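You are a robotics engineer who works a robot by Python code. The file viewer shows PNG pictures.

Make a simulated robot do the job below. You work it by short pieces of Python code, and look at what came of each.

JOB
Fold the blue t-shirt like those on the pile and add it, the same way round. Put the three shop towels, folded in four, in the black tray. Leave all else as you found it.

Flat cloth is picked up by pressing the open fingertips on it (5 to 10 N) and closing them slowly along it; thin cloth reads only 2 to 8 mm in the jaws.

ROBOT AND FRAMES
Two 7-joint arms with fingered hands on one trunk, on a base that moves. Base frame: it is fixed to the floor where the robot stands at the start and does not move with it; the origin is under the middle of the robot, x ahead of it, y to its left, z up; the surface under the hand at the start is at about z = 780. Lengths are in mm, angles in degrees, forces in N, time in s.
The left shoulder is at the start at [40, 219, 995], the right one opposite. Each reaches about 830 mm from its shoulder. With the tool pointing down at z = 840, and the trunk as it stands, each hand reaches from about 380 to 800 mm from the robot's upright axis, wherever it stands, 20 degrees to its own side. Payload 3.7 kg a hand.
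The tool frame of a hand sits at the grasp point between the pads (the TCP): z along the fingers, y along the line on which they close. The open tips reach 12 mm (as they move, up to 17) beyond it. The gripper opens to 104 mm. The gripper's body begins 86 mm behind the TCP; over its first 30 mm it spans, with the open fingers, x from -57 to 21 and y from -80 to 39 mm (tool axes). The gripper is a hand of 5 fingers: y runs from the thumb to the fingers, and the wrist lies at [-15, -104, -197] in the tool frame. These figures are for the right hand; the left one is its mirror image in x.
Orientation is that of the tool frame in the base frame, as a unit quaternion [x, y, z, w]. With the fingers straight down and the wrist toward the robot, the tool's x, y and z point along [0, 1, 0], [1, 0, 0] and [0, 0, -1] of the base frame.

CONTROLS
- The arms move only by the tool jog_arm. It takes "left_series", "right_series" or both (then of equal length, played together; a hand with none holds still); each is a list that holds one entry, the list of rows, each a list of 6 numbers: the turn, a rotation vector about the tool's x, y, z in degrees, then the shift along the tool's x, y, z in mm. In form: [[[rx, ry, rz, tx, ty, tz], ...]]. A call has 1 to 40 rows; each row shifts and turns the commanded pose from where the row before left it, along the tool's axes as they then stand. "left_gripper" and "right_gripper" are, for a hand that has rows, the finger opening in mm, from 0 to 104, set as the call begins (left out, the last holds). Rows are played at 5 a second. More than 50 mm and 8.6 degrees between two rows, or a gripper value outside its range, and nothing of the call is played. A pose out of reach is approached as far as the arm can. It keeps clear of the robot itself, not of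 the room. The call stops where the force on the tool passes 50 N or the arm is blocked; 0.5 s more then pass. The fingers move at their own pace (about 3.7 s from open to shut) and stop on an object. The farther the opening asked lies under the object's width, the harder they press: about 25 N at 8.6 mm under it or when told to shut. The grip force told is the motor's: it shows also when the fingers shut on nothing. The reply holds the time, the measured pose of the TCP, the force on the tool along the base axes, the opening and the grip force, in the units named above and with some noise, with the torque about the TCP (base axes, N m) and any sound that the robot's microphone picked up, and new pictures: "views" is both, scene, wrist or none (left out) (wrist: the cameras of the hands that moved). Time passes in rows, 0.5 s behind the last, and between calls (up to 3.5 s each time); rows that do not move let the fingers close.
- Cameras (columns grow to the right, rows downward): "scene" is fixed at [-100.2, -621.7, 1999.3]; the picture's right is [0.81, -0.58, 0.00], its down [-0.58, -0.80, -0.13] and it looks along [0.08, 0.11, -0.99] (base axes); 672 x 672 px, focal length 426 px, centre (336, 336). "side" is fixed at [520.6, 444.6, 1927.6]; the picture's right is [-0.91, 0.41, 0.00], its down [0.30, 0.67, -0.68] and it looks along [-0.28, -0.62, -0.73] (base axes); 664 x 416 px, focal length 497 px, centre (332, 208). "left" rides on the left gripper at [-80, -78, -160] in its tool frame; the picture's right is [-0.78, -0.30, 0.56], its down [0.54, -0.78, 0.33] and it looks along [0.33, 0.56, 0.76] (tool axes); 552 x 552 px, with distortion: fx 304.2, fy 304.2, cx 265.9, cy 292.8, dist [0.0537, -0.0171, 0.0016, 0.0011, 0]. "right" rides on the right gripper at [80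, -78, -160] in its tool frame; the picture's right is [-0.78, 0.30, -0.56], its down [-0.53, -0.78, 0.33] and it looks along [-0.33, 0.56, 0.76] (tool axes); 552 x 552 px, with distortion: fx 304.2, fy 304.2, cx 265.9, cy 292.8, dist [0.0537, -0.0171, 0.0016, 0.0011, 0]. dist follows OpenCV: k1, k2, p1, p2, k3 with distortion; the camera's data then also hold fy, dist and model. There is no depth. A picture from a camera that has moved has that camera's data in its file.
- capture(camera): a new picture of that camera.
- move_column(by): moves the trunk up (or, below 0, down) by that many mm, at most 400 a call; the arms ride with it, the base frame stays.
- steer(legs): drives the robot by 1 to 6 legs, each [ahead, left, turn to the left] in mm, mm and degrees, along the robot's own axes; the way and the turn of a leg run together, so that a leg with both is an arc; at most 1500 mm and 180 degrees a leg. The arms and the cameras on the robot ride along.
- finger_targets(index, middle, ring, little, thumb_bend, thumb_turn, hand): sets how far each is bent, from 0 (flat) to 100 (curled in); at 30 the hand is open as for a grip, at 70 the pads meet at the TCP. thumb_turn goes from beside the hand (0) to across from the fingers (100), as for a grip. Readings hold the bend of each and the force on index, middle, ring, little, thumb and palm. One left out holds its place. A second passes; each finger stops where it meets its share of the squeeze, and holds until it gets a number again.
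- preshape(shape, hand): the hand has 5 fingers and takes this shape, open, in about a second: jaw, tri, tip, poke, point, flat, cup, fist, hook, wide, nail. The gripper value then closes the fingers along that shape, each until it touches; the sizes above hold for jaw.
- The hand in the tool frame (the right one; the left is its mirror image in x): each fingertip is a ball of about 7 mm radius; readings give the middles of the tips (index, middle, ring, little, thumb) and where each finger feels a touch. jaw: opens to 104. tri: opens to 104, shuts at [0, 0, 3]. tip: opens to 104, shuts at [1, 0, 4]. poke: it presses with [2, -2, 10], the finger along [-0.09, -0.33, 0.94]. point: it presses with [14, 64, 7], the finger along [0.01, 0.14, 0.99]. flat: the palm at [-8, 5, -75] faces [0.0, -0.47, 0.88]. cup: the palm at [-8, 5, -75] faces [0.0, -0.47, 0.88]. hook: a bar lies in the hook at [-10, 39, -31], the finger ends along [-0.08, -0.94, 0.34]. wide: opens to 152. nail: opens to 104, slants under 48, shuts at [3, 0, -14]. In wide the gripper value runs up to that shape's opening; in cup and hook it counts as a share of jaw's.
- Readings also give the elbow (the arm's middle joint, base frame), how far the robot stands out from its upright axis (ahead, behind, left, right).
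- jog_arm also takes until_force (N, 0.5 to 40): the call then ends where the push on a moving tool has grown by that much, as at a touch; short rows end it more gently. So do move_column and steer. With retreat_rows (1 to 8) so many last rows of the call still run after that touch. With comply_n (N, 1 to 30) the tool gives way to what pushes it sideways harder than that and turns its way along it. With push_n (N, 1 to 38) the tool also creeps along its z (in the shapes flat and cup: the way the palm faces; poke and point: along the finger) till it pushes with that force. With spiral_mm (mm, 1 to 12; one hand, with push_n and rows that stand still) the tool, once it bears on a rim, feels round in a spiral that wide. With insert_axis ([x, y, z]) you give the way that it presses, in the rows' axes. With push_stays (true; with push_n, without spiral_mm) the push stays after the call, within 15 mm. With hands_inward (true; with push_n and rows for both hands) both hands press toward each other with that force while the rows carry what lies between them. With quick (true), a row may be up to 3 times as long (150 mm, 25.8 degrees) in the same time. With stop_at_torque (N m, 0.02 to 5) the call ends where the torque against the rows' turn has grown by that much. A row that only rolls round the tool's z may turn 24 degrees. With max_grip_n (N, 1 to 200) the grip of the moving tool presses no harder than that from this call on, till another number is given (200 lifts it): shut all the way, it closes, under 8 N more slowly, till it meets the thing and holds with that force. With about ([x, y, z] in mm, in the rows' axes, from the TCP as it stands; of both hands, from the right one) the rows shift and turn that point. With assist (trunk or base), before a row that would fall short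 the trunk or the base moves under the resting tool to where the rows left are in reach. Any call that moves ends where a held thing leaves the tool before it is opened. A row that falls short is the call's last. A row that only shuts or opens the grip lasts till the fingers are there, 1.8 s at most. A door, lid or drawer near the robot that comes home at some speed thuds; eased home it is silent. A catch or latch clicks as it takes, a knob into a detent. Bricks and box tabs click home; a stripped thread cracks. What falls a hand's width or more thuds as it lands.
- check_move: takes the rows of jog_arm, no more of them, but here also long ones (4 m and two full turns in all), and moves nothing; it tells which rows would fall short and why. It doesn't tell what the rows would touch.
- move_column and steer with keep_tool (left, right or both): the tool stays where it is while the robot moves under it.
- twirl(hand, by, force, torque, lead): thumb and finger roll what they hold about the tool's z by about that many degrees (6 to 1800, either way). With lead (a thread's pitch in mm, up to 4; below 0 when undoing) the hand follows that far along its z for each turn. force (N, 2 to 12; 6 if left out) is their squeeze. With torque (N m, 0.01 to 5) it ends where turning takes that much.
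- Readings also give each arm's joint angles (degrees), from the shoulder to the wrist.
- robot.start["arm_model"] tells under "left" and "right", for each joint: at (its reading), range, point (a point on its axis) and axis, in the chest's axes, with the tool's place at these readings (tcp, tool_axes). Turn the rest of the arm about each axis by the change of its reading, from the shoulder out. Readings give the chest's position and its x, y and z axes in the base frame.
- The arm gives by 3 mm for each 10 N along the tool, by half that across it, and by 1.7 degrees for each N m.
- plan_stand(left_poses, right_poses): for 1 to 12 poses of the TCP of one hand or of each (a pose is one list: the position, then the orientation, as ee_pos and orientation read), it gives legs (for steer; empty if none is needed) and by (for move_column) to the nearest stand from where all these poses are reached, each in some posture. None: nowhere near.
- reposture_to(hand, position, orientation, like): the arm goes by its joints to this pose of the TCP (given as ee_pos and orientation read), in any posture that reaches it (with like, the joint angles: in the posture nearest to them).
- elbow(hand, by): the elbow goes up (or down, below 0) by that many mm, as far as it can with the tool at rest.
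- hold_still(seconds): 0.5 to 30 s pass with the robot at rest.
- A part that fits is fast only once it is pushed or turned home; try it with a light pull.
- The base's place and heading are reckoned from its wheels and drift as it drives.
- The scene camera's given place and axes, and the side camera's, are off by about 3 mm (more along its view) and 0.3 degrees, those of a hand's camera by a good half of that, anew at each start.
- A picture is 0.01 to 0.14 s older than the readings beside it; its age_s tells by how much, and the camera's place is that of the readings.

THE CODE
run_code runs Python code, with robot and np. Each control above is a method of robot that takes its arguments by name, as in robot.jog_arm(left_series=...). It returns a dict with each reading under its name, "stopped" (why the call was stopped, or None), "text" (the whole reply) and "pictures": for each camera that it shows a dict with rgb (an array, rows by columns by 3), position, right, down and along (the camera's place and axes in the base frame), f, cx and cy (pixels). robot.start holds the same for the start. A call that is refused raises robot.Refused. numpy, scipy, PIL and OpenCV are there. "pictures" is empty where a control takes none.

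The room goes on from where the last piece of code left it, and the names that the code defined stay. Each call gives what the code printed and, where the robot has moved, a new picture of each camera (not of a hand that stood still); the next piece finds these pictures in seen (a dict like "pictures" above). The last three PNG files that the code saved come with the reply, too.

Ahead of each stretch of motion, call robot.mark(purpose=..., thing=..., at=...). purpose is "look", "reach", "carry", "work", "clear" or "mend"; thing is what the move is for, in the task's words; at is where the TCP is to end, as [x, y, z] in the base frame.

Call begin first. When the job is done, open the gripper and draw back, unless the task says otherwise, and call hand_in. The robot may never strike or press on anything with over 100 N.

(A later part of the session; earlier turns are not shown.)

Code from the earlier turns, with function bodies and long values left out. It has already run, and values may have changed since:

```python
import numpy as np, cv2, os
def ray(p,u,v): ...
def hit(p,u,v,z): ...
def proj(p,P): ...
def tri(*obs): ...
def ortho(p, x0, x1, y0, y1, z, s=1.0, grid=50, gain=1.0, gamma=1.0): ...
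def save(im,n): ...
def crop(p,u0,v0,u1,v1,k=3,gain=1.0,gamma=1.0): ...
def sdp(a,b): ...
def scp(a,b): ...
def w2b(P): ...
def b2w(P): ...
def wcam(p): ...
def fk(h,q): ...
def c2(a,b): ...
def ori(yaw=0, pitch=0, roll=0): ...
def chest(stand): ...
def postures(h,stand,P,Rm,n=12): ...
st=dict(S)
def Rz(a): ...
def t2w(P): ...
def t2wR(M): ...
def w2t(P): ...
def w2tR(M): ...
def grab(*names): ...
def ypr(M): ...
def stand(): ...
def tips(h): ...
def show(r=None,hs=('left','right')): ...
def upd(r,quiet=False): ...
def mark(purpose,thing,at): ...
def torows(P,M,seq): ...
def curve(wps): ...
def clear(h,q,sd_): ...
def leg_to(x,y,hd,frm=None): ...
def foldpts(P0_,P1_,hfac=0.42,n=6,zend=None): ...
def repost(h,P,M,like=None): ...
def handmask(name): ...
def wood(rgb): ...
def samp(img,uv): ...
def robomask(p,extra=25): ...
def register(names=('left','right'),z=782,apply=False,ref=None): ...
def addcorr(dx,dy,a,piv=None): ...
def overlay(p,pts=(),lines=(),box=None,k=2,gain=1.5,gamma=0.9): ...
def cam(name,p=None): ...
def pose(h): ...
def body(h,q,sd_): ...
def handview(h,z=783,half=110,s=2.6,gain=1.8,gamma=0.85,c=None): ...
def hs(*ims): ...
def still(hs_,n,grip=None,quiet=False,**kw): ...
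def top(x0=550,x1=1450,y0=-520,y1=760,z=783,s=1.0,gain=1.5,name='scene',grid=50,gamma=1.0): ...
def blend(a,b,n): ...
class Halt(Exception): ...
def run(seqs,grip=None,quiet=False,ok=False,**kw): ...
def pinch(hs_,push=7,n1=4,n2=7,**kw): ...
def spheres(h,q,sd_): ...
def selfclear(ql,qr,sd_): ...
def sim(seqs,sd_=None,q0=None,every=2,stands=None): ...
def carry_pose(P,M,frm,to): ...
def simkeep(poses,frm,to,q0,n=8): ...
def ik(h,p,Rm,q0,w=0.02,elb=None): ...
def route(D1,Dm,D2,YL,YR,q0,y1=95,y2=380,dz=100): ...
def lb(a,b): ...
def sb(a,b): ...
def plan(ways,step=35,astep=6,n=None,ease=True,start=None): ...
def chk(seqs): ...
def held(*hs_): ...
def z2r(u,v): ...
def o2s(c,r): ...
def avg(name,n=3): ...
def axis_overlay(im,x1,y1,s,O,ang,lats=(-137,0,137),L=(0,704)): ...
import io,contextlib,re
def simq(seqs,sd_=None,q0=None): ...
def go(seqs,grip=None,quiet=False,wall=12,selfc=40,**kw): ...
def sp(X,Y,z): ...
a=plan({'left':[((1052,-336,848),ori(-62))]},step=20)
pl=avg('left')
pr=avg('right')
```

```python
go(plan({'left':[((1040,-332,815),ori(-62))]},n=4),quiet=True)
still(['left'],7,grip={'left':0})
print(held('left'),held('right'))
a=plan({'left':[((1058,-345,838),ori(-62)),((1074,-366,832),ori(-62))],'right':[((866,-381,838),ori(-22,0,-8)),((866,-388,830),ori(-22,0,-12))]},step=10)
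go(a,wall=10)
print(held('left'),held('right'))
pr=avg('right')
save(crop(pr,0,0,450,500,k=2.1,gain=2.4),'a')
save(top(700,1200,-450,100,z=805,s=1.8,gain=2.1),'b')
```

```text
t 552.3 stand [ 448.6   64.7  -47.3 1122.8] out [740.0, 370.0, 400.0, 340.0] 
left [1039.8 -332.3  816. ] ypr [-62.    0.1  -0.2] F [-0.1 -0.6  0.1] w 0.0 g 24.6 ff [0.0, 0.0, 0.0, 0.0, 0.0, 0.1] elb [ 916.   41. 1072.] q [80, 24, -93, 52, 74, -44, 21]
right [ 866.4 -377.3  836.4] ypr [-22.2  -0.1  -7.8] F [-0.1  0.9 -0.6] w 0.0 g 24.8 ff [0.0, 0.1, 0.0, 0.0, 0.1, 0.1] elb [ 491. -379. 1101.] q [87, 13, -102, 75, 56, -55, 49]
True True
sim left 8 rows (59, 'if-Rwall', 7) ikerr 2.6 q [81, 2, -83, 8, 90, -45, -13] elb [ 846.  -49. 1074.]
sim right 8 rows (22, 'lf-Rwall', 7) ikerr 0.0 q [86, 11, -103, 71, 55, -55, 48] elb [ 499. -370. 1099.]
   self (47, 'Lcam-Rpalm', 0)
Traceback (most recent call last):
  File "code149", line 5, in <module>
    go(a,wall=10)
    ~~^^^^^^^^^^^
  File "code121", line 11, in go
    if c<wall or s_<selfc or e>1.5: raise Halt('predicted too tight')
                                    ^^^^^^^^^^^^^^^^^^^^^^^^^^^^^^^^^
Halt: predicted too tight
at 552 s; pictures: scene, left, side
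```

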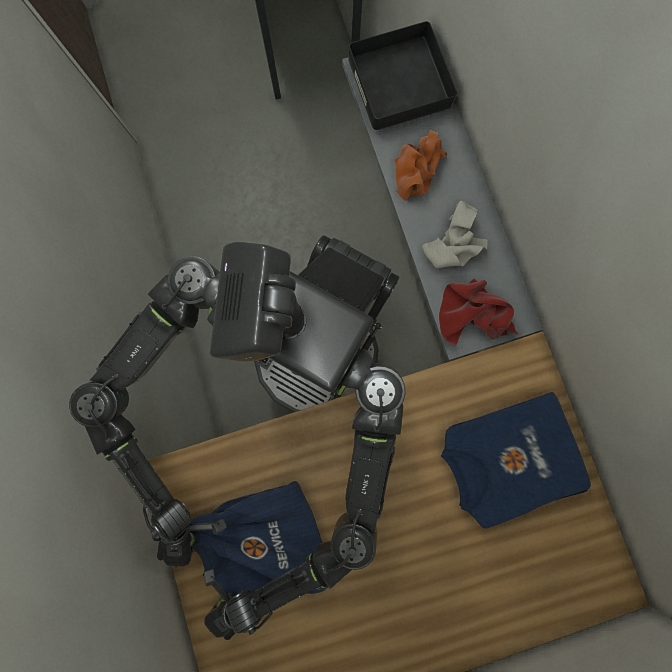

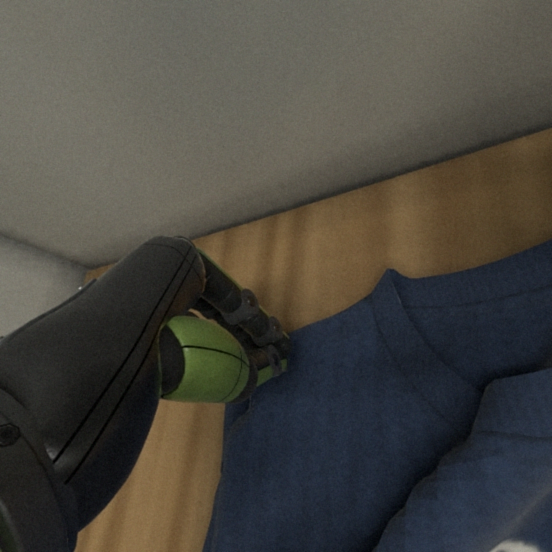

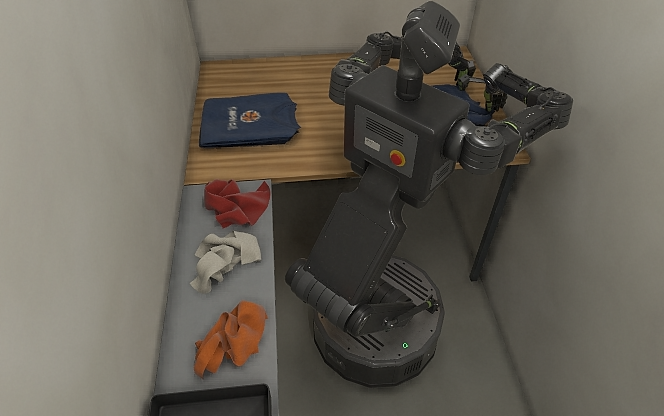

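```python
a=plan({'left':[((1058,-345,838),ori(-58,7)),((1075,-368,832),ori(-54,14))],'right':[((866,-381,838),ori(-22,0,-8)),((866,-390,830),ori(-22,0,-14))]},step=10)
go(a,wall=10)
print(held('left'),held('right'))
pr=avg('right')
save(crop(pr,0,0,450,500,k=2.1,gain=2.4),'a')
save(top(700,1200,-450,100,z=805,s=1.8,gain=2.1),'b')
```

```text
sim left 8 rows (65, 'if-Rwall', 7) ikerr 0.0 q [79, 21, -94, 48, 56, -32, 41] elb [ 908.   29. 1062.]
sim right 8 rows (22, 'lf-Rwall', 7) ikerr 0.0 q [86, 10, -103, 71, 53, -56, 47] elb [ 502. -368. 1097.]
   self (37, 'Lcam-Rpalm', 7)
Traceback (most recent call last):
  File "code150", line 2, in <module>
    go(a,wall=10)
    ~~^^^^^^^^^^^
  File "code121", line 11, in go
    if c<wall or s_<selfc or e>1.5: raise Halt('predicted too tight')
                                    ^^^^^^^^^^^^^^^^^^^^^^^^^^^^^^^^^
Halt: predicted too tight
at 552 s; pictures: none, as the robot has not moved
```

```python
a=plan({'left':[((1058,-345,838),ori(-63,4)),((1075,-366,832),ori(-64,8))],'right':[((866,-381,838),ori(-22,0,-8)),((866,-390,830),ori(-22,0,-14))]},step=10)
go(a,wall=10)
print(held('left'),held('right'))
pr=avg('right')
save(crop(pr,0,0,450,500,k=2.1,gain=2.4),'a')
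save(top(700,1200,-450,100,z=805,s=1.8,gain=2.1),'b')
```

```text
sim left 8 rows (62, 'if-Rwall', 7) ikerr 0.0 q [78, 16, -87, 35, 82, -36, 3] elb [ 896.   10. 1062.]
sim right 8 rows (22, 'lf-Rwall', 7) ikerr 0.0 q [86, 10, -103, 71, 53, -56, 47] elb [ 502. -368. 1097.]
   self (47, 'Lcam-Rpalm', 0)
t 554.5 stand [ 448.6   64.7  -47.3 1122.8] out [790.0, 370.0, 360.0, 330.0] 
left [1075.8 -366.2  831.5] ypr [-63.8   7.9  -0. ] F [-0.3 -0.1  0.1] w 0.0 g 25.3 ff [0.0, 0.0, 0.1, 0.0, 0.1, 0.1] elb [ 900.   16. 1063.] q [78, 18, -87, 38, 80, -36, 5]
right [ 865.9 -389.9  830.4] ypr [-21.7   0.2 -14.2] F [ 0.2  0.9 -0.5] w 0.0 g 25.4 ff [0.1, 0.0, 0.0, 0.0, 0.0, 0.0] elb [ 500. -374. 1101.] q [87, 11, -104, 73, 52, -57, 49]
True True
at 555 s; pictures: scene, right, left, side, a.png, b.png
```

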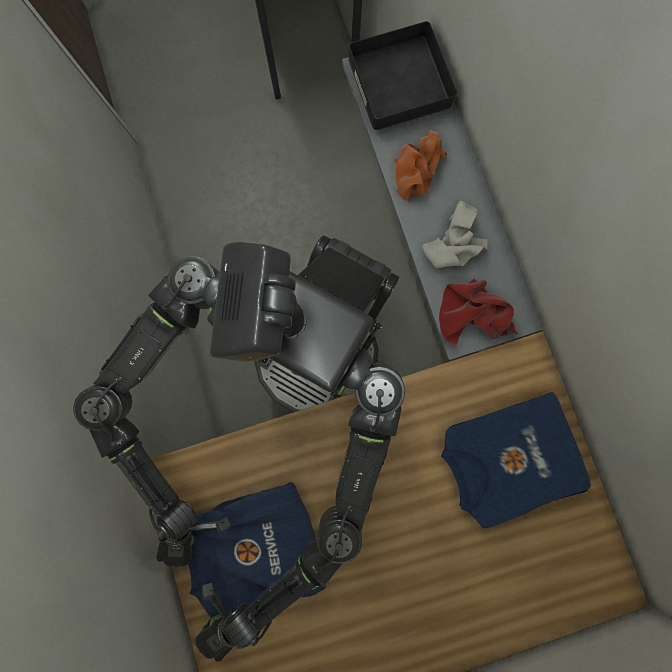

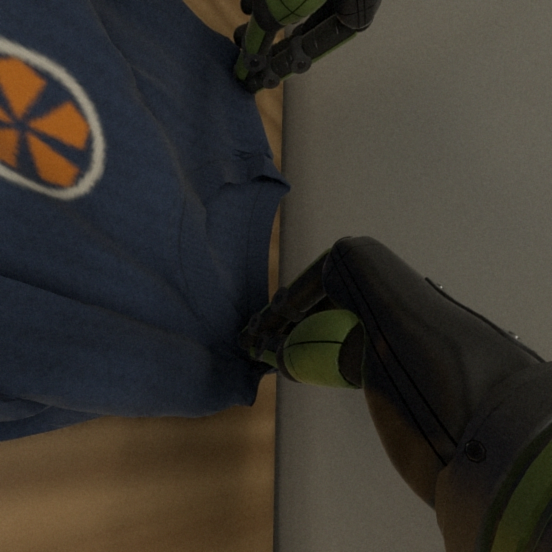

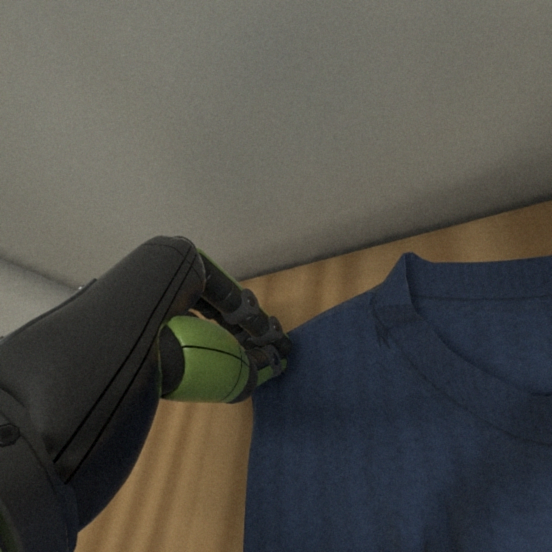

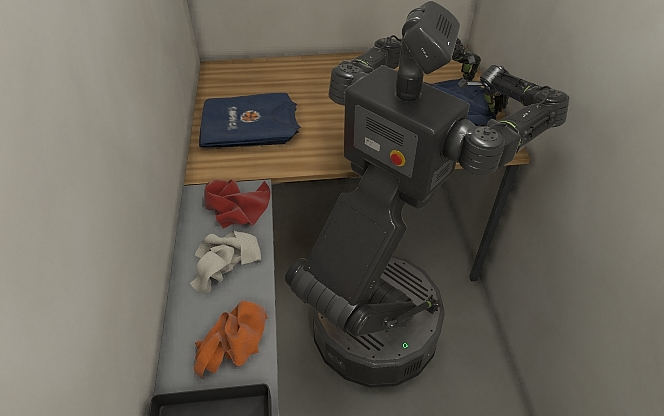

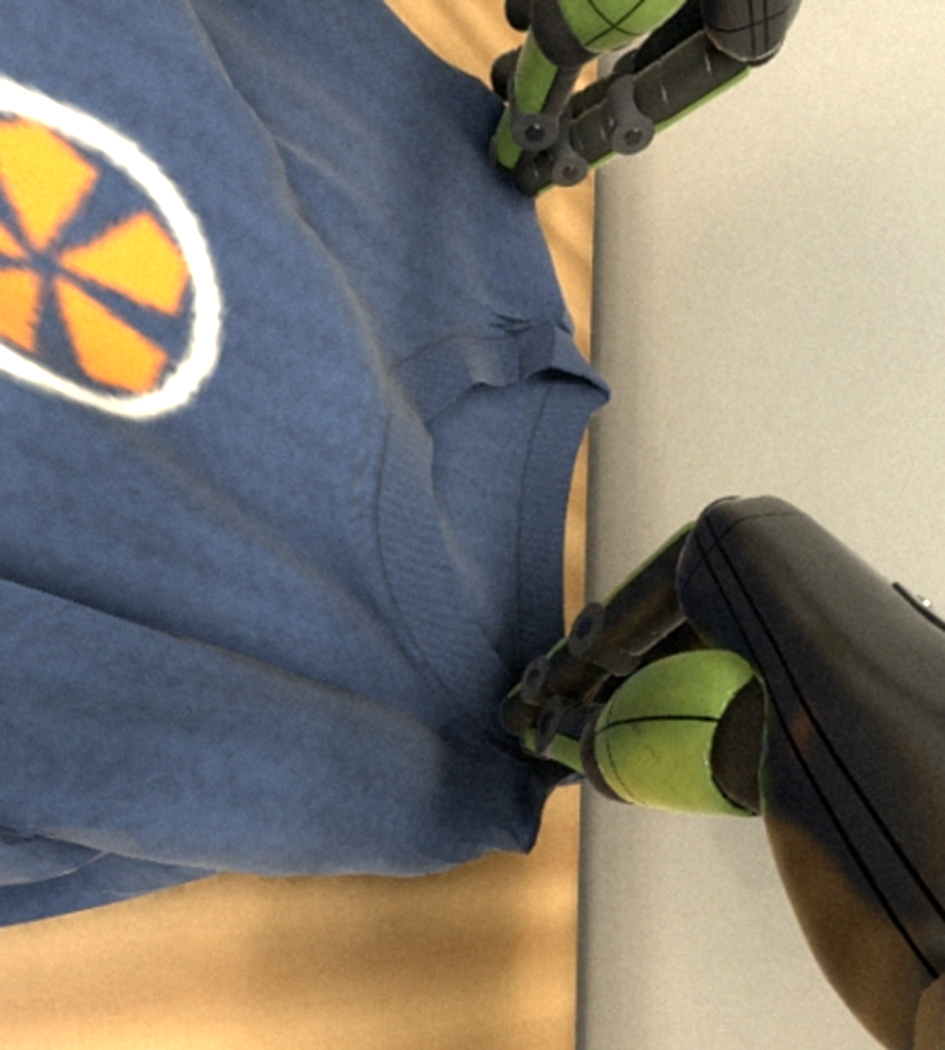

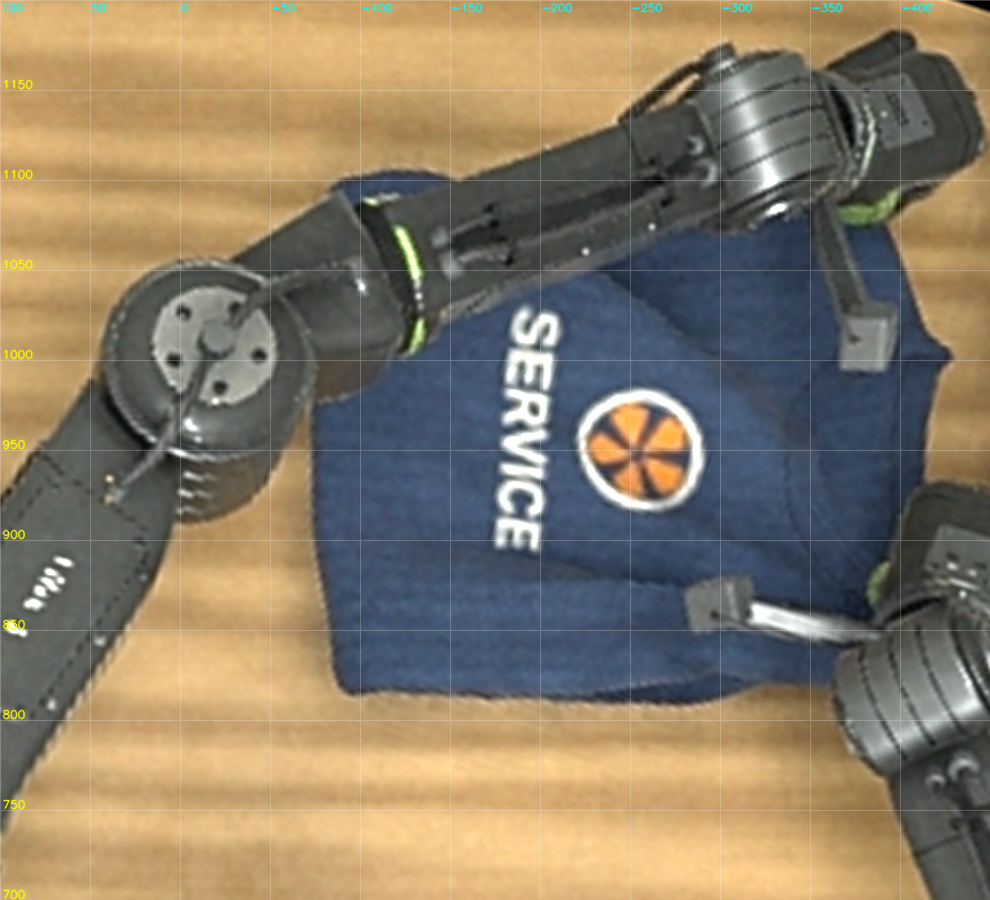

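```python
go(plan({'left':[((1074,-365,812),ori(-64,8))],'right':[((862,-390,810),ori(-22,0,-14))]},step=10),wall=10,quiet=True)
mark('clear','blue t-shirt',(1070,-355,875))
still(['left','right'],4,grip={'left':24,'right':24},quiet=True)
go(plan({'left':[((1072,-362,870),ori(-64,6))],'right':[((860,-382,868),ori(-22,0,-12))]},step=20),wall=10)
pl=avg('left'); pr=avg('right')
save(hs(crop(pl,150,200,500,552,k=1.6,gain=2.2),crop(pr,50,150,400,502,k=1.6,gain=2.4)),'a')
```

```text
sim left 5 rows (64, 'if-Rwall', 0) ikerr 0.0 q [82, 18, -86, 39, 80, -42, 6] elb [ 904.   16. 1082.]
sim right 5 rows (22, 'lf-Rwall', 0) ikerr 0.0 q [89, 13, -100, 76, 56, -59, 47] elb [ 491. -377. 1117.]
   self (62, 'Lcam-Rpalm', 0)
t 560.6 stand [ 448.6   64.7  -47.3 1123.7] out [800.0, 370.0, 370.0, 340.0] 
left [1072.2 -363.   870.2] ypr [-64.    5.9  -0. ] F [ 0.3 -0.1 -0.3] w 27.0 g 0.0 ff [0.0, 0.0, 0.1, 0.1, 0.1, 0.1] elb [ 906.   20. 1084.] q [82, 20, -86, 41, 79, -43, 7]
right [ 859.7 -382.8  867.7] ypr [-22.3   0.4 -11.6] F [-0.5  0.3 -0.6] w 24.4 g 0.1 ff [0.0, 0.1, 0.0, 0.0, 0.0, 0.0] elb [ 489. -382. 1121.] q [90, 13, -102, 78, 56, -59, 49]
at 561 s; pictures: scene, right, left, side, a.png
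```

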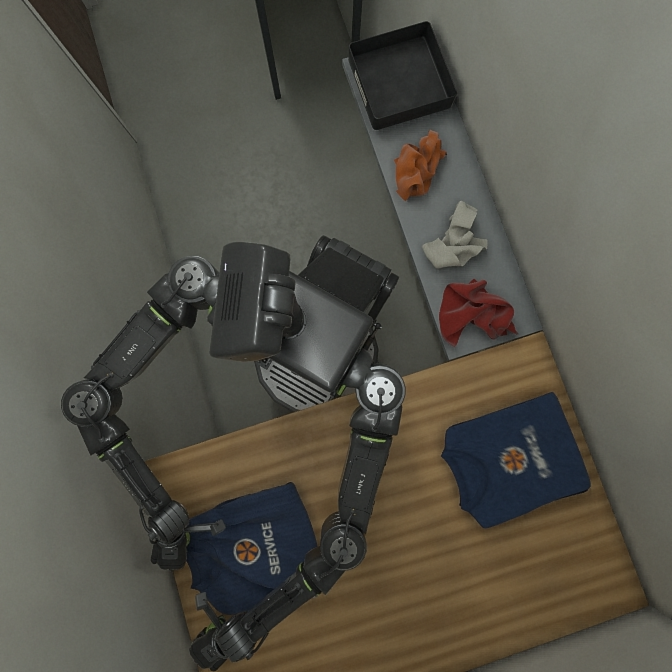

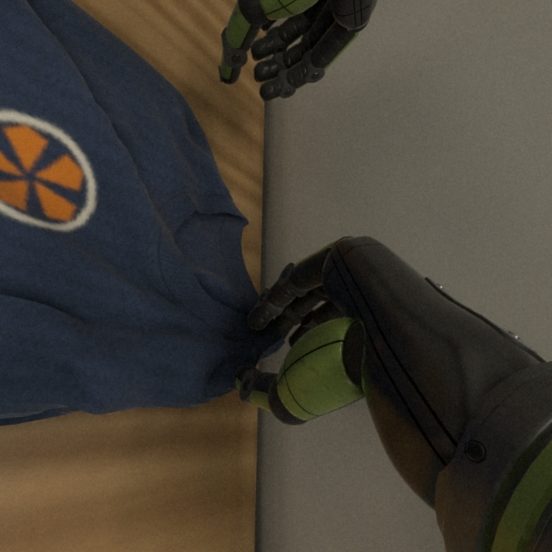

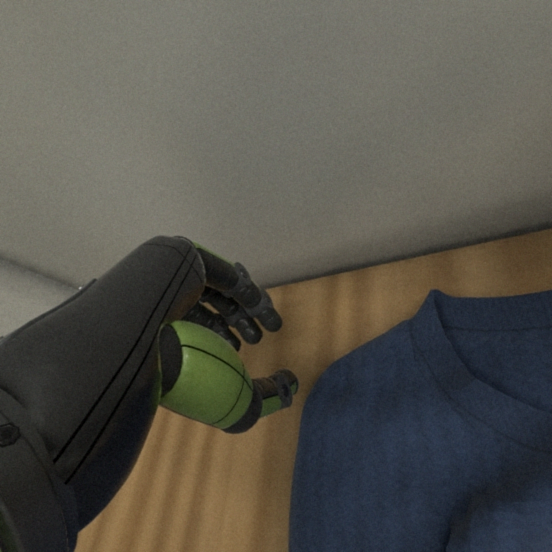

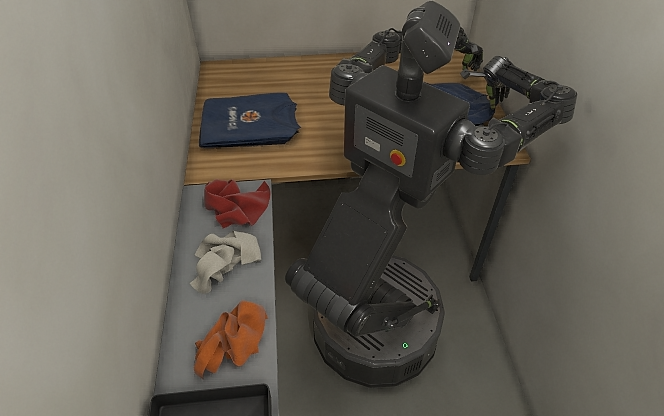

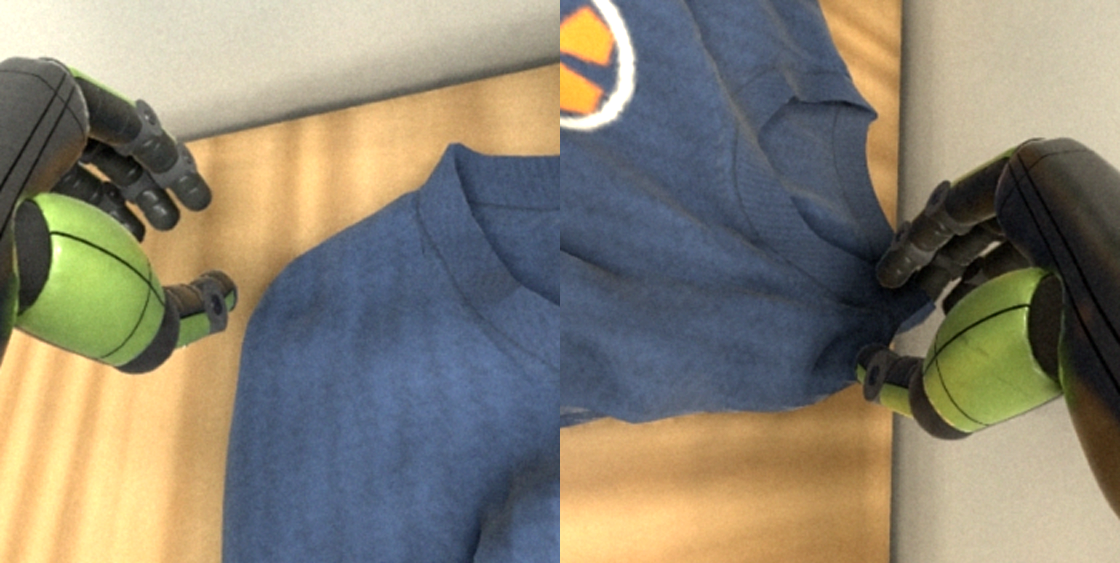

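```python
mark('mend','blue t-shirt',(850,-384,822))
go(plan({'right':[((848,-384,824),ori(-22,0,-12))]},n=6),grip={'right':62},wall=10)
pr=avg('right')
save(crop(pr,100,200,400,480,k=3.2,gain=2.6),'a')
```

```text
sim right 6 rows (26, 'lf-Rwall', 4) ikerr 0.0 q [86, 14, -104, 77, 52, -56, 51] elb [ 485. -379. 1098.]
   self (69, 'Lcam-Rpalm', 0)
t 562.2 stand [ 448.6   64.7  -47.3 1123.7] out [800.0, 370.0, 370.0, 350.0] 
left [1072.2 -362.5  869.8] ypr [-63.8   5.9  -0. ] F [ 0.3 -0.  -0.1] w 27.0 g 0.0 ff [0.0, 0.1, 0.0, 0.0, 0.1, 0.0] elb [ 907.   20. 1083.] q [82, 20, -86, 41, 79, -43, 7]
right [ 848.  -384.1  823.9] ypr [-22.   -0.4 -12.2] F [-0.4  0.4 -0.4] w 60.7 g 0.0 ff [0.1, 0.1, 0.1, 0.1, 0.1, 0.0] elb [ 484. -384. 1097.] q [86, 14, -103, 78, 51, -57, 51]
at 562 s; pictures: scene, right, side, a.png
```

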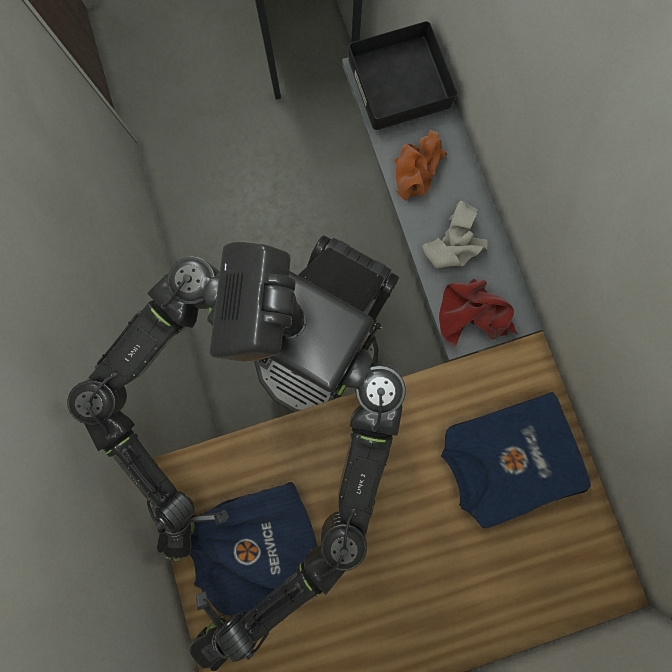

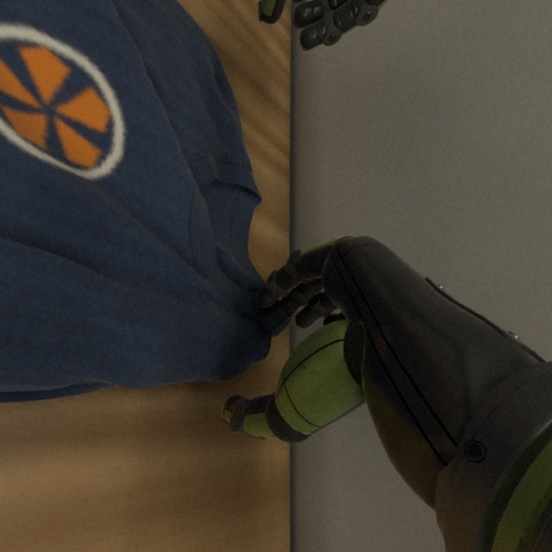

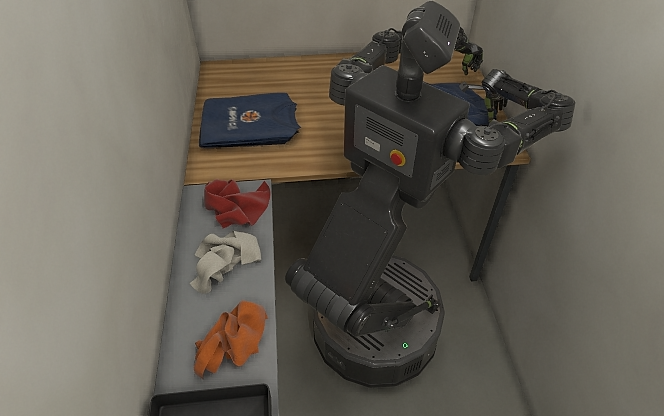

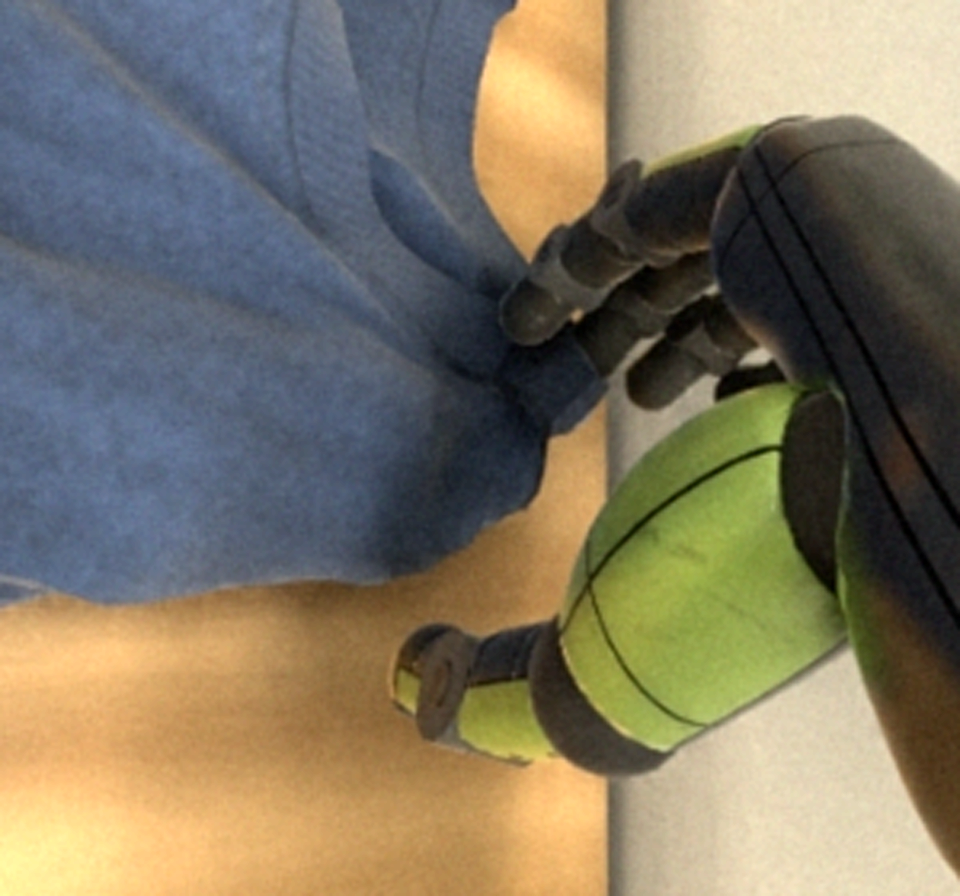

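```python
print(st['right_bend'])
bd=st['right_bend']
r=robot.finger_targets(middle=bd[1]-18,ring=bd[2]-18,little=bd[3]-10,index=bd[0]+5,hand='right')
upd(r); print(st['right_bend'],tips('right').round())
pr=avg('right')
save(crop(pr,100,200,400,480,k=3.2,gain=2.6),'a')
```

```text
[46.0, 46.0, 46.0, 46.0, 48.0, 100.0]
t 563.6 stand [ 448.6   64.7  -47.3 1123.7] out [800.0, 370.0, 370.0, 350.0] 
left [1072.2 -362.5  869.9] ypr [-63.8   5.9  -0. ] F [ 0.2 -0.2  0.1] w 27.0 g 0.2 ff [0.0, 0.0, 0.0, 0.0, 0.1, 0.1] elb [ 907.   20. 1084.] q [82, 20, -86, 41, 79, -43, 7]
right [ 848.1 -384.1  824.6] ypr [-22.1  -0.2 -12.2] F [-0.3  0.2 -0.3] w 57.0 g 0.1 ff [0.0, 0.1, 0.0, 0.1, 0.1, 0.0] elb [ 484. -384. 1097.] q [86, 14, -103, 78, 51, -57, 52]
[50.0, 28.0, 28.0, 36.0, 45.0, 99.0] [[ 879. -392.  820.]
 [ 901. -419.  823.]
 [ 895. -433.  832.]
 [ 881. -440.  850.]
 [ 811. -369.  821.]]
at 564 s; pictures: scene, right, side, a.png
```

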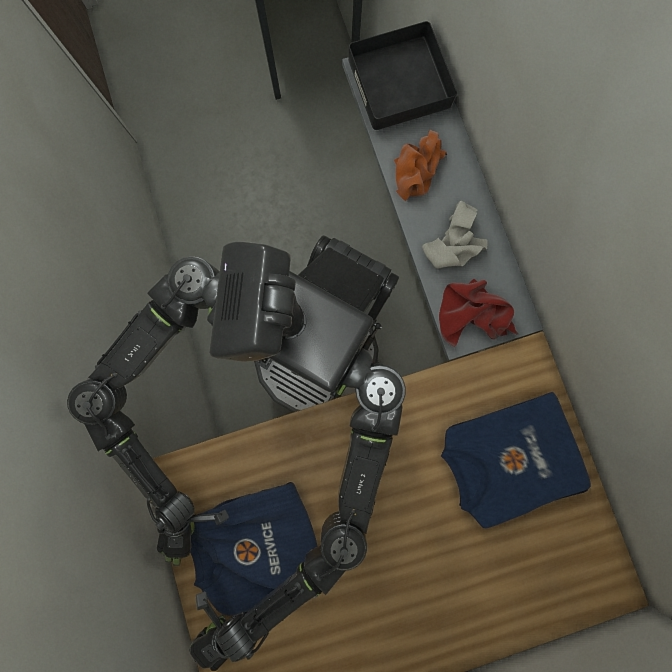

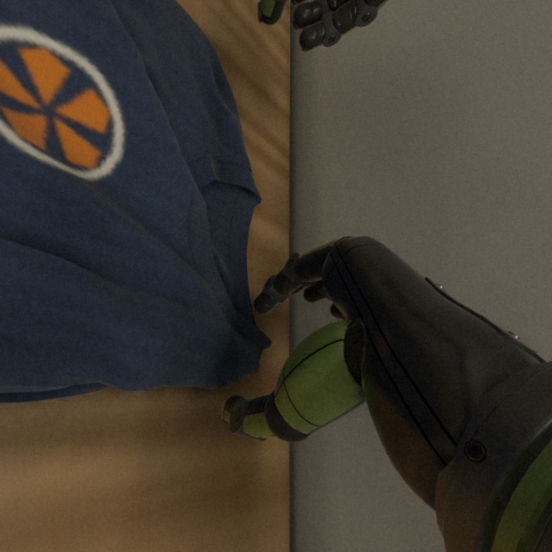

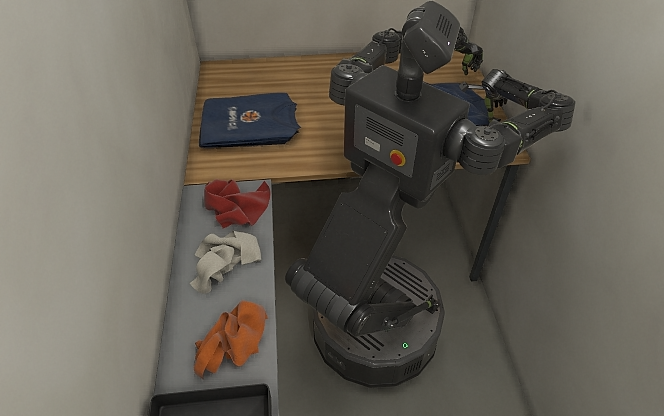

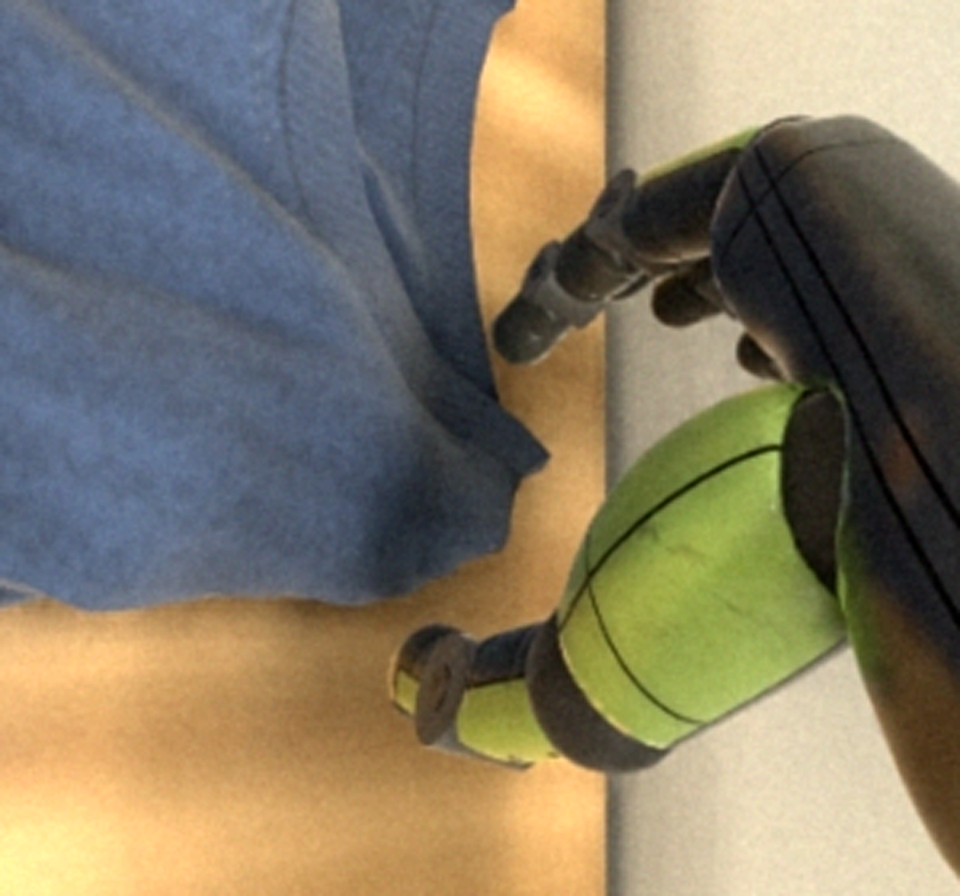

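```python
mark('clear','blue t-shirt',(850,-330,900))
go(plan({'right':[((848,-382,870),ori(-22,0,-12)),((850,-330,905),ori(-15))],'left':[((1070,-350,890),ori(-60,4)),((1065,-300,905),ori(-50))]},step=28),grip={'right':44,'left':44},wall=10)
import time as _t
MT={'left':ori(50),'right':ori(56)}
def stat(S,Y,z,XL=838,XR=1070,pitch=0,q0=None):
    sq={'left':[(np.array([XL,Y,z],float),ori(50,pitch))]*3,'right':[(np.array([XR,Y,z],float),ori(56,pitch))]*3}
    if q0 is None: q0={'left':np.array([80,10,-98,100,40,-95,120.]),'right':np.array([80,30,-92,70,85,-45,-10.])}
    return simq(sq,np.array(S,float),q0)
t0=_t.time()
for S in [(400,-50,18,1120),(430,-30,24,1120),(430,-30,24,1200),(450,-10,28,1200)]:
    for Y,z in [(-100,800),(100,860),(230,865)]:
        q,t,c_,s_,e=stat(S,Y,z); print(S,Y,c_,s_,e,re.findall(r"'([\w-]+)'",t), np.round(q['right'][3]))
for S in [(536,130,49,1220),(520,130,46,1220),(505,135,44,1220)]:
    for Y,z in [(230,865),(300,865),(648,845)]:
        q,t,c_,s_,e=stat(S,Y,z,826,1056,12 if Y>600 else 0); print(S,Y,c_,s_,e,re.findall(r"'([\w-]+)'",t), np.round(q['right'][3]))
print(_t.time()-t0)
```

```text
sim right 6 rows (21, 'elb-Rwall', 4) ikerr 0.0 q [90, 19, -95, 85, 67, -56, 43] elb [ 464. -393. 1126.]
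sim left 6 rows (66, 'if-Rwall', 0) ikerr 0.0 q [88, 29, -91, 61, 69, -56, 35] elb [ 934.   70. 1114.]
   self (72, 'Lcam-Rpalm', 5)
t 565.4 stand [ 448.6   64.7  -47.3 1123.2] out [750.0, 370.0, 430.0, 370.0] 
left [1064.8 -299.2  904.9] ypr [-49.9  -0.3  -0. ] F [-0.1 -0.1  0.1] w 44.4 g 0.1 ff [0.0, 0.0, 0.0, 0.0, 0.0, 0.0] elb [ 934.   73. 1121.] q [90, 30, -93, 63, 70, -55, 36]
right [ 849.4 -330.   903.9] ypr [-14.8  -0.1  -0.1] F [-0.4  0.7 -0.4] w 44.0 g 0.1 ff [0.0, 0.0, 0.0, 0.0, 0.0, 0.0] elb [ 462. -397. 1129.] q [91, 19, -96, 87, 66, -56, 44]
(400, -50, 18, 1120) -100 52 60 15.2 ['palm-table', 'elb-Rwall', 'Lcam-Rfore'] 65.0
(400, -50, 18, 1120) 100 134 60 0.0 ['palm-table', 'palm-table', 'Lcam-Rfore'] 44.0
(400, -50, 18, 1120) 230 139 35 30.1 ['palm-table', 'palm-table', 'Lcam-Rfore'] 8.0
(430, -30, 24, 1120) -100 26 85 47.5 ['palm-table', 'elb-Rwall', 'Lcam-Rcam'] 82.0
(430, -30, 24, 1120) 100 134 82 0.0 ['palm-table', 'palm-table', 'Lcam-Rfore'] 70.0
(430, -30, 24, 1120) 230 139 74 0.0 ['palm-table', 'palm-table', 'Lcam-Rfore'] 39.0
(430, -30, 24, 1200) -100 44 80 44.5 ['palm-table', 'elb-Rwall', 'Lelb-chest'] 74.0
(430, -30, 24, 1200) 100 134 83 0.0 ['palm-table', 'palm-table', 'Lcam-Rfore'] 64.0
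(430, -30, 24, 1200) 230 139 70 0.1 ['palm-table', 'palm-table', 'Lcam-Rfore'] 28.0
(450, -10, 28, 1200) -100 38 68 65.2 ['palm-table', 'elb-Rwall', 'Lelb-chest'] 83.0
(450, -10, 28, 1200) 100 134 85 0.0 ['palm-table', 'palm-table', 'Lpalm-Rcam'] 78.0
(450, -10, 28, 1200) 230 139 85 0.0 ['palm-table', 'palm-table', 'Lpalm-Rcam'] 55.0
(536, 130, 49, 1220) 230 139 1 0.1 ['palm-table', 'palm-table', 'Lwr-chest'] 118.0
(536, 130, 49, 1220) 300 139 54 0.0 ['palm-table', 'palm-table', 'Lwr-chest'] 111.0
(536, 130, 49, 1220) 648 9 76 0.1 ['lf-Lwall', 'if-Lwall', 'Lpalm-Rcam'] 24.0
(520, 130, 46, 1220) 230 139 19 0.1 ['palm-table', 'palm-table', 'Lwr-chest'] 113.0
(520, 130, 46, 1220) 300 139 70 0.0 ['palm-table', 'palm-table', 'Lwr-chest'] 106.0
(520, 130, 46, 1220) 648 9 74 11.0 ['lf-Lwall', 'if-Lwall', 'Lpalm-Rcam'] 8.0
(505, 135, 44, 1220) 230 139 32 0.1 ['palm-table', 'palm-table', 'Lwr-chest'] 109.0
(505, 135, 44, 1220) 300 139 80 0.0 ['palm-table', 'palm-table', 'Lwr-chest'] 102.0
(505, 135, 44, 1220) 648 9 71 20.5 ['lf-Lwall', 'if-Lwall', 'Lcam-Rcam'] 8.0
3.6960513591766357
at 565 s; pictures: scene, right, left, side
```

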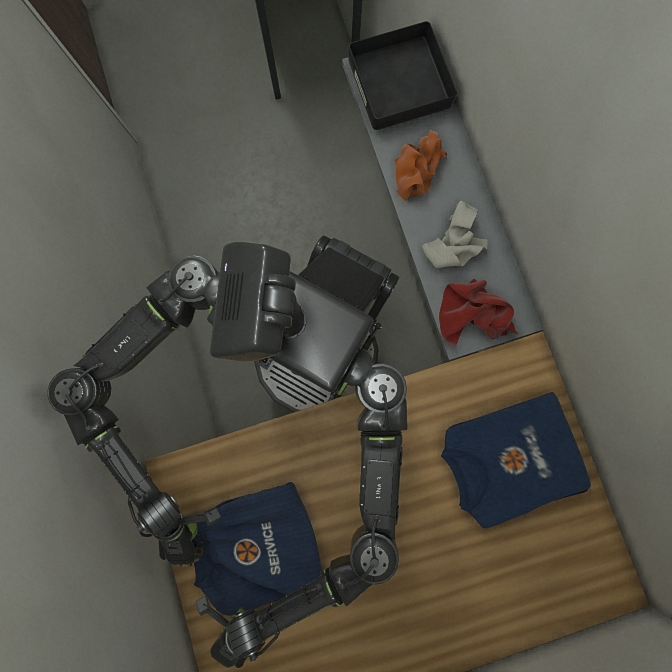

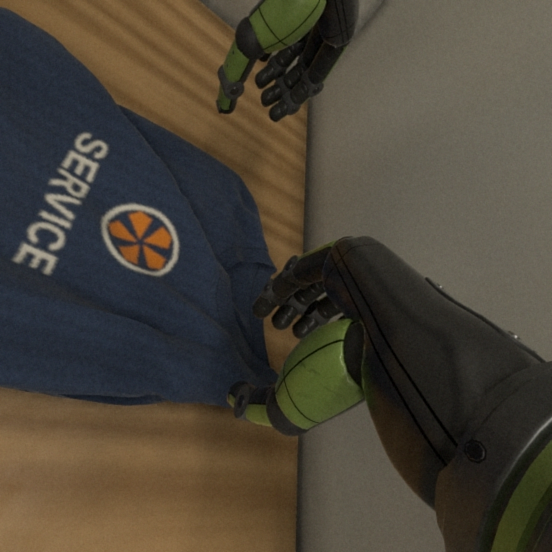

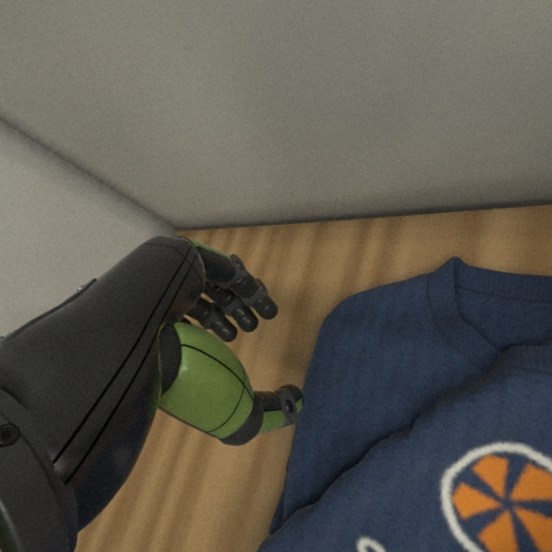

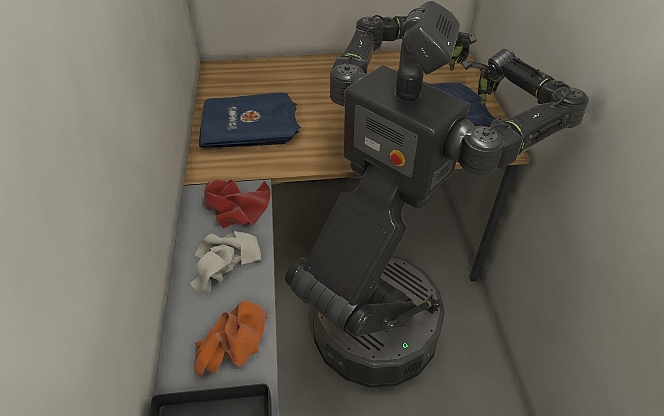

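```python
def stat2(S,yl,yr,Y=-100,z=800,XL=842,XR=1072,pitch=0):
    sq={'left':[(np.array([XL,Y,z],float),ori(yl,pitch))]*4,'right':[(np.array([XR,Y,z],float),ori(yr,pitch))]*4}
    q0={'left':np.array([75,-5,-98,95,35,-95,120.]),'right':np.array([60,15,-50,70,70,-50,-20.])}
    return simq(sq,np.array(S,float),q0)
for S in [(400,-60,5,1120),(400,-70,12,1120),(380,-80,15,1120),(420,-40,0,1120)]:
    for yl,yr in [(30,35),(40,45),(50,56)]:
        q,t,c_,s_,e=stat2(S,yl,yr); print(S,yl,yr,c_,s_,e,re.findall(r"'([\w-]+)'",t), np.round(q['left']),np.round(q['right']))
```

```text
(400, -60, 5, 1120) 30 35 74 2 0.0 ['palm-table', 'palm-table', 'Lcam-Rfore'] [  81.   -5. -104.   89.   50.  -97.  123.] [ 63.  16. -56.  55.  55. -57.  -1.]
(400, -60, 5, 1120) 40 45 74 0 0.0 ['palm-table', 'palm-table', 'Lcam-Rfore'] [  84.   -9. -107.   84.   57.  -98.  132.] [ 64.  15. -55.  49.  64. -57. -18.]
(400, -60, 5, 1120) 50 56 74 -4 0.0 ['palm-table', 'palm-table', 'Lcam-Rfore'] [  85.  -12. -109.   79.   64. -100.  139.] [ 66.  12. -52.  40.  72. -60. -37.]
(400, -70, 12, 1120) 30 35 56 17 0.0 ['palm-table', 'elb-Rwall', 'Lcam-Rfore'] [  77.  -10. -101.   85.   45.  -97.  116.] [ 58.  26. -52.  65.  52. -59.   5.]
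(400, -70, 12, 1120) 40 45 57 14 0.0 ['palm-table', 'elb-Rwall', 'Lcam-Rfore'] [  80.  -14. -104.   80.   52.  -99.  125.] [ 60.  26. -53.  60.  62. -58. -10.]
(400, -70, 12, 1120) 50 56 66 10 0.1 ['palm-table', 'elb-Rwall', 'Lcam-Rfore'] [  82.  -18. -106.   74.   59. -101.  132.] [ 62.  24. -52.  54.  71. -60. -29.]
(380, -80, 15, 1120) 30 35 61 14 0.0 ['palm-table', 'elb-Rwall', 'Lcam-Rfore'] [ 74. -12. -97.  80.  40. -96. 108.] [ 59.  27. -52.  61.  53. -58.   4.]
(380, -80, 15, 1120) 40 45 64 11 0.0 ['palm-table', 'elb-Rwall', 'Lcam-Rfore'] [  77.  -16. -100.   74.   47.  -98.  117.] [ 61.  27. -52.  56.  63. -57. -12.]
(380, -80, 15, 1120) 50 56 74 7 0.1 ['palm-table', 'elb-Rwall', 'Lcam-Rfore'] [  79.  -20. -103.   68.   53. -100.  125.] [ 63.  25. -50.  49.  72. -59. -31.]
(420, -40, 0, 1120) 30 35 74 -1 0.0 ['palm-table', 'palm-table', 'Lcam-Rfore'] [  85.   -5. -108.   93.   56.  -98.  132.] [ 62.  14. -57.  56.  55. -57.  -2.]
(420, -40, 0, 1120) 40 45 74 -3 0.0 ['palm-table', 'palm-table', 'Lcam-Rfore'] [  87.   -8. -110.   88.   63.  -99.  140.] [ 64.  13. -56.  51.  65. -58. -19.]
(420, -40, 0, 1120) 50 56 74 -5 0.0 ['palm-table', 'palm-table', 'Lcam-Rfore'] [  88.  -11. -111.   83.   69. -100.  147.] [ 67.  11. -56.  42.  75. -60. -38.]
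at 565 s; pictures: none, as the robot has not moved
```

```python
for S in [(395,-60,12,1120),(410,-65,14,1200),(420,-70,16,1200)]:
    print(S)
    for yl in (0,15,30,42):
        row=[]
        for yr in (-10,10,30,50):
            q,t,c_,s_,e=stat2(S,yl,yr); row.append((c_,s_,round(e),int(q['left'][1]),int(q['right'][3])))
        print('  ',yl,row)
```

```text
(395, -60, 12, 1120)
   0 [(74, 9, 0, -1, 66), (74, 30, 0, -1, 68), (64, 54, 0, -1, 65), (68, 55, 0, -1, 56)]
   15 [(74, -20, 0, -6, 66), (74, 3, 0, -6, 68), (64, 28, 0, -6, 65), (68, 41, 0, -6, 56)]
   30 [(74, -46, 0, -11, 66), (74, -18, 0, -11, 68), (64, 8, 0, -11, 65), (68, 19, 0, -11, 56)]
   42 [(74, -51, 0, -16, 66), (74, -35, 0, -16, 68), (64, -9, 0, -16, 65), (68, 11, 0, -16, 56)]
(410, -65, 14, 1200)
   0 [(74, 11, 0, -1, 64), (74, 30, 0, -1, 67), (65, 59, 0, -1, 63), (68, 66, 0, -1, 54)]
   15 [(74, -16, 0, -6, 64), (74, 5, 0, -6, 67), (65, 34, 0, -6, 63), (68, 52, 0, -6, 54)]
   30 [(74, -35, 0, -12, 64), (74, -13, 0, -12, 67), (65, 16, 0, -12, 63), (68, 32, 0, -12, 54)]
   42 [(74, -36, 0, -16, 64), (74, -27, 0, -16, 67), (65, 0, 0, -16, 63), (68, 22, 0, -16, 54)]
(420, -70, 16, 1200)
   0 [(74, 16, 0, -2, 70), (72, 37, 0, -2, 72), (53, 67, 0, -2, 69), (53, 73, 0, -2, 61)]
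   15 [(74, -11, 0, -7, 70), (72, 10, 0, -7, 72), (53, 41, 0, -7, 69), (53, 63, 0, -7, 61)]
   30 [(74, -33, 0, -12, 70), (72, -9, 0, -12, 72), (53, 21, 0, -12, 69), (53, 43, 0, -12, 61)]
   42 [(74, -38, 0, -17, 70), (72, -25, 0, -17, 72), (53, 4, 0, -17, 69), (53, 30, 0, -17, 61)]
at 565 s; pictures: none, as the robot has not moved
```

```python
def route_sim(stands,ys,yl,yr,XL=842,XR=1072,verbose=True):
    q={'left':np.array([75,-7,-98,90,40,-95,110.]),'right':np.array([60,25,-50,60,65,-58,-20.])}
    cur={'left':(np.array([XL,-100,800.]),ori(yl[0])),'right':(np.array([XR,-100,800.]),ori(yr[0]))}
    q,*_=simq({h:[cur[h]]*4 for h in cur},stands[0],q)
    for i,S in enumerate(stands):
        Y,z,dx,pt=ys[i]
        if i>0: q=simkeep(cur,stands[i-1],S,q)
        w=plan({'left':[((XL+dx,Y,z),ori(yl[i+1],pt*0.5))],'right':[((XR+dx,Y,z),ori(yr[i+1],pt))]},start=cur)
        q=sim(w,S,q); cur={h:w[h][-1] for h in w}
stands=[np.array(s,float) for s in [(420,-70,16,1200),(480,40,34,1200),(536,140,49,1200)]]
route_sim(stands,[(160,862,-8,0),(430,868,-16,6),(646,848,-16,14)],[15,20,25,28],[50,50,50,52])
```

```text
sim left 10 rows (77, 'palm-table', 0) ikerr 0.0 q [59, 36, -82, 115, 27, -85, 82] elb [ 573.  382. 1065.]
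sim right 10 rows (62, 'elb-Rwall', 0) ikerr 2.0 q [75, -14, -72, 9, 76, -42, -16] elb [ 773.  -94. 1126.]
   self (63, 'Lcam-Rfore', 0)
sim left 8 rows (136, 'palm-table', 0) ikerr 0.0 q [62, 5, -94, 109, 24, -93, 88] elb [ 618.  406. 1049.]
sim right 8 rows (136, 'palm-table', 0) ikerr 0.0 q [65, 51, -82, 95, 52, -48, 37] elb [ 928. -205. 1115.]
   self (78, 'Lpalm-Rcam', 0)
sim left 10 rows (117, 'elb-Lwall', 9) ikerr 0.0 q [67, 43, -89, 109, 32, -65, 70] elb [ 467.  539. 1105.]
sim right 10 rows (136, 'palm-table', 0) ikerr 0.0 q [73, 2, -85, 40, 53, -41, 35] elb [ 883.   59. 1110.]
   self (72, 'Lpalm-Rcam', 8)
sim left 8 rows (66, 'elb-Lwall', 7) ikerr 0.0 q [65, 22, -93, 115, 26, -77, 75] elb [ 498.  587. 1073.]
sim right 8 rows (140, 'palm-table', 0) ikerr 0.0 q [66, 47, -85, 100, 32, -58, 67] elb [1030.   41. 1109.]
   self (72, 'Lpalm-Rcam', 0)
sim left 9 rows (6, 'lf-Lwall', 8) ikerr 0.0 q [69, 37, -92, 92, 37, -44, 55] elb [ 425.  617. 1106.]
sim right 9 rows (37, 'if-Lwall', 8) ikerr 0.0 q [69, 7, -86, 42, 32, -38, 59] elb [ 934.  241. 1091.]
   self (67, 'Lpalm-Rcam', 8)
at 565 s; pictures: none, as the robot has not moved
```

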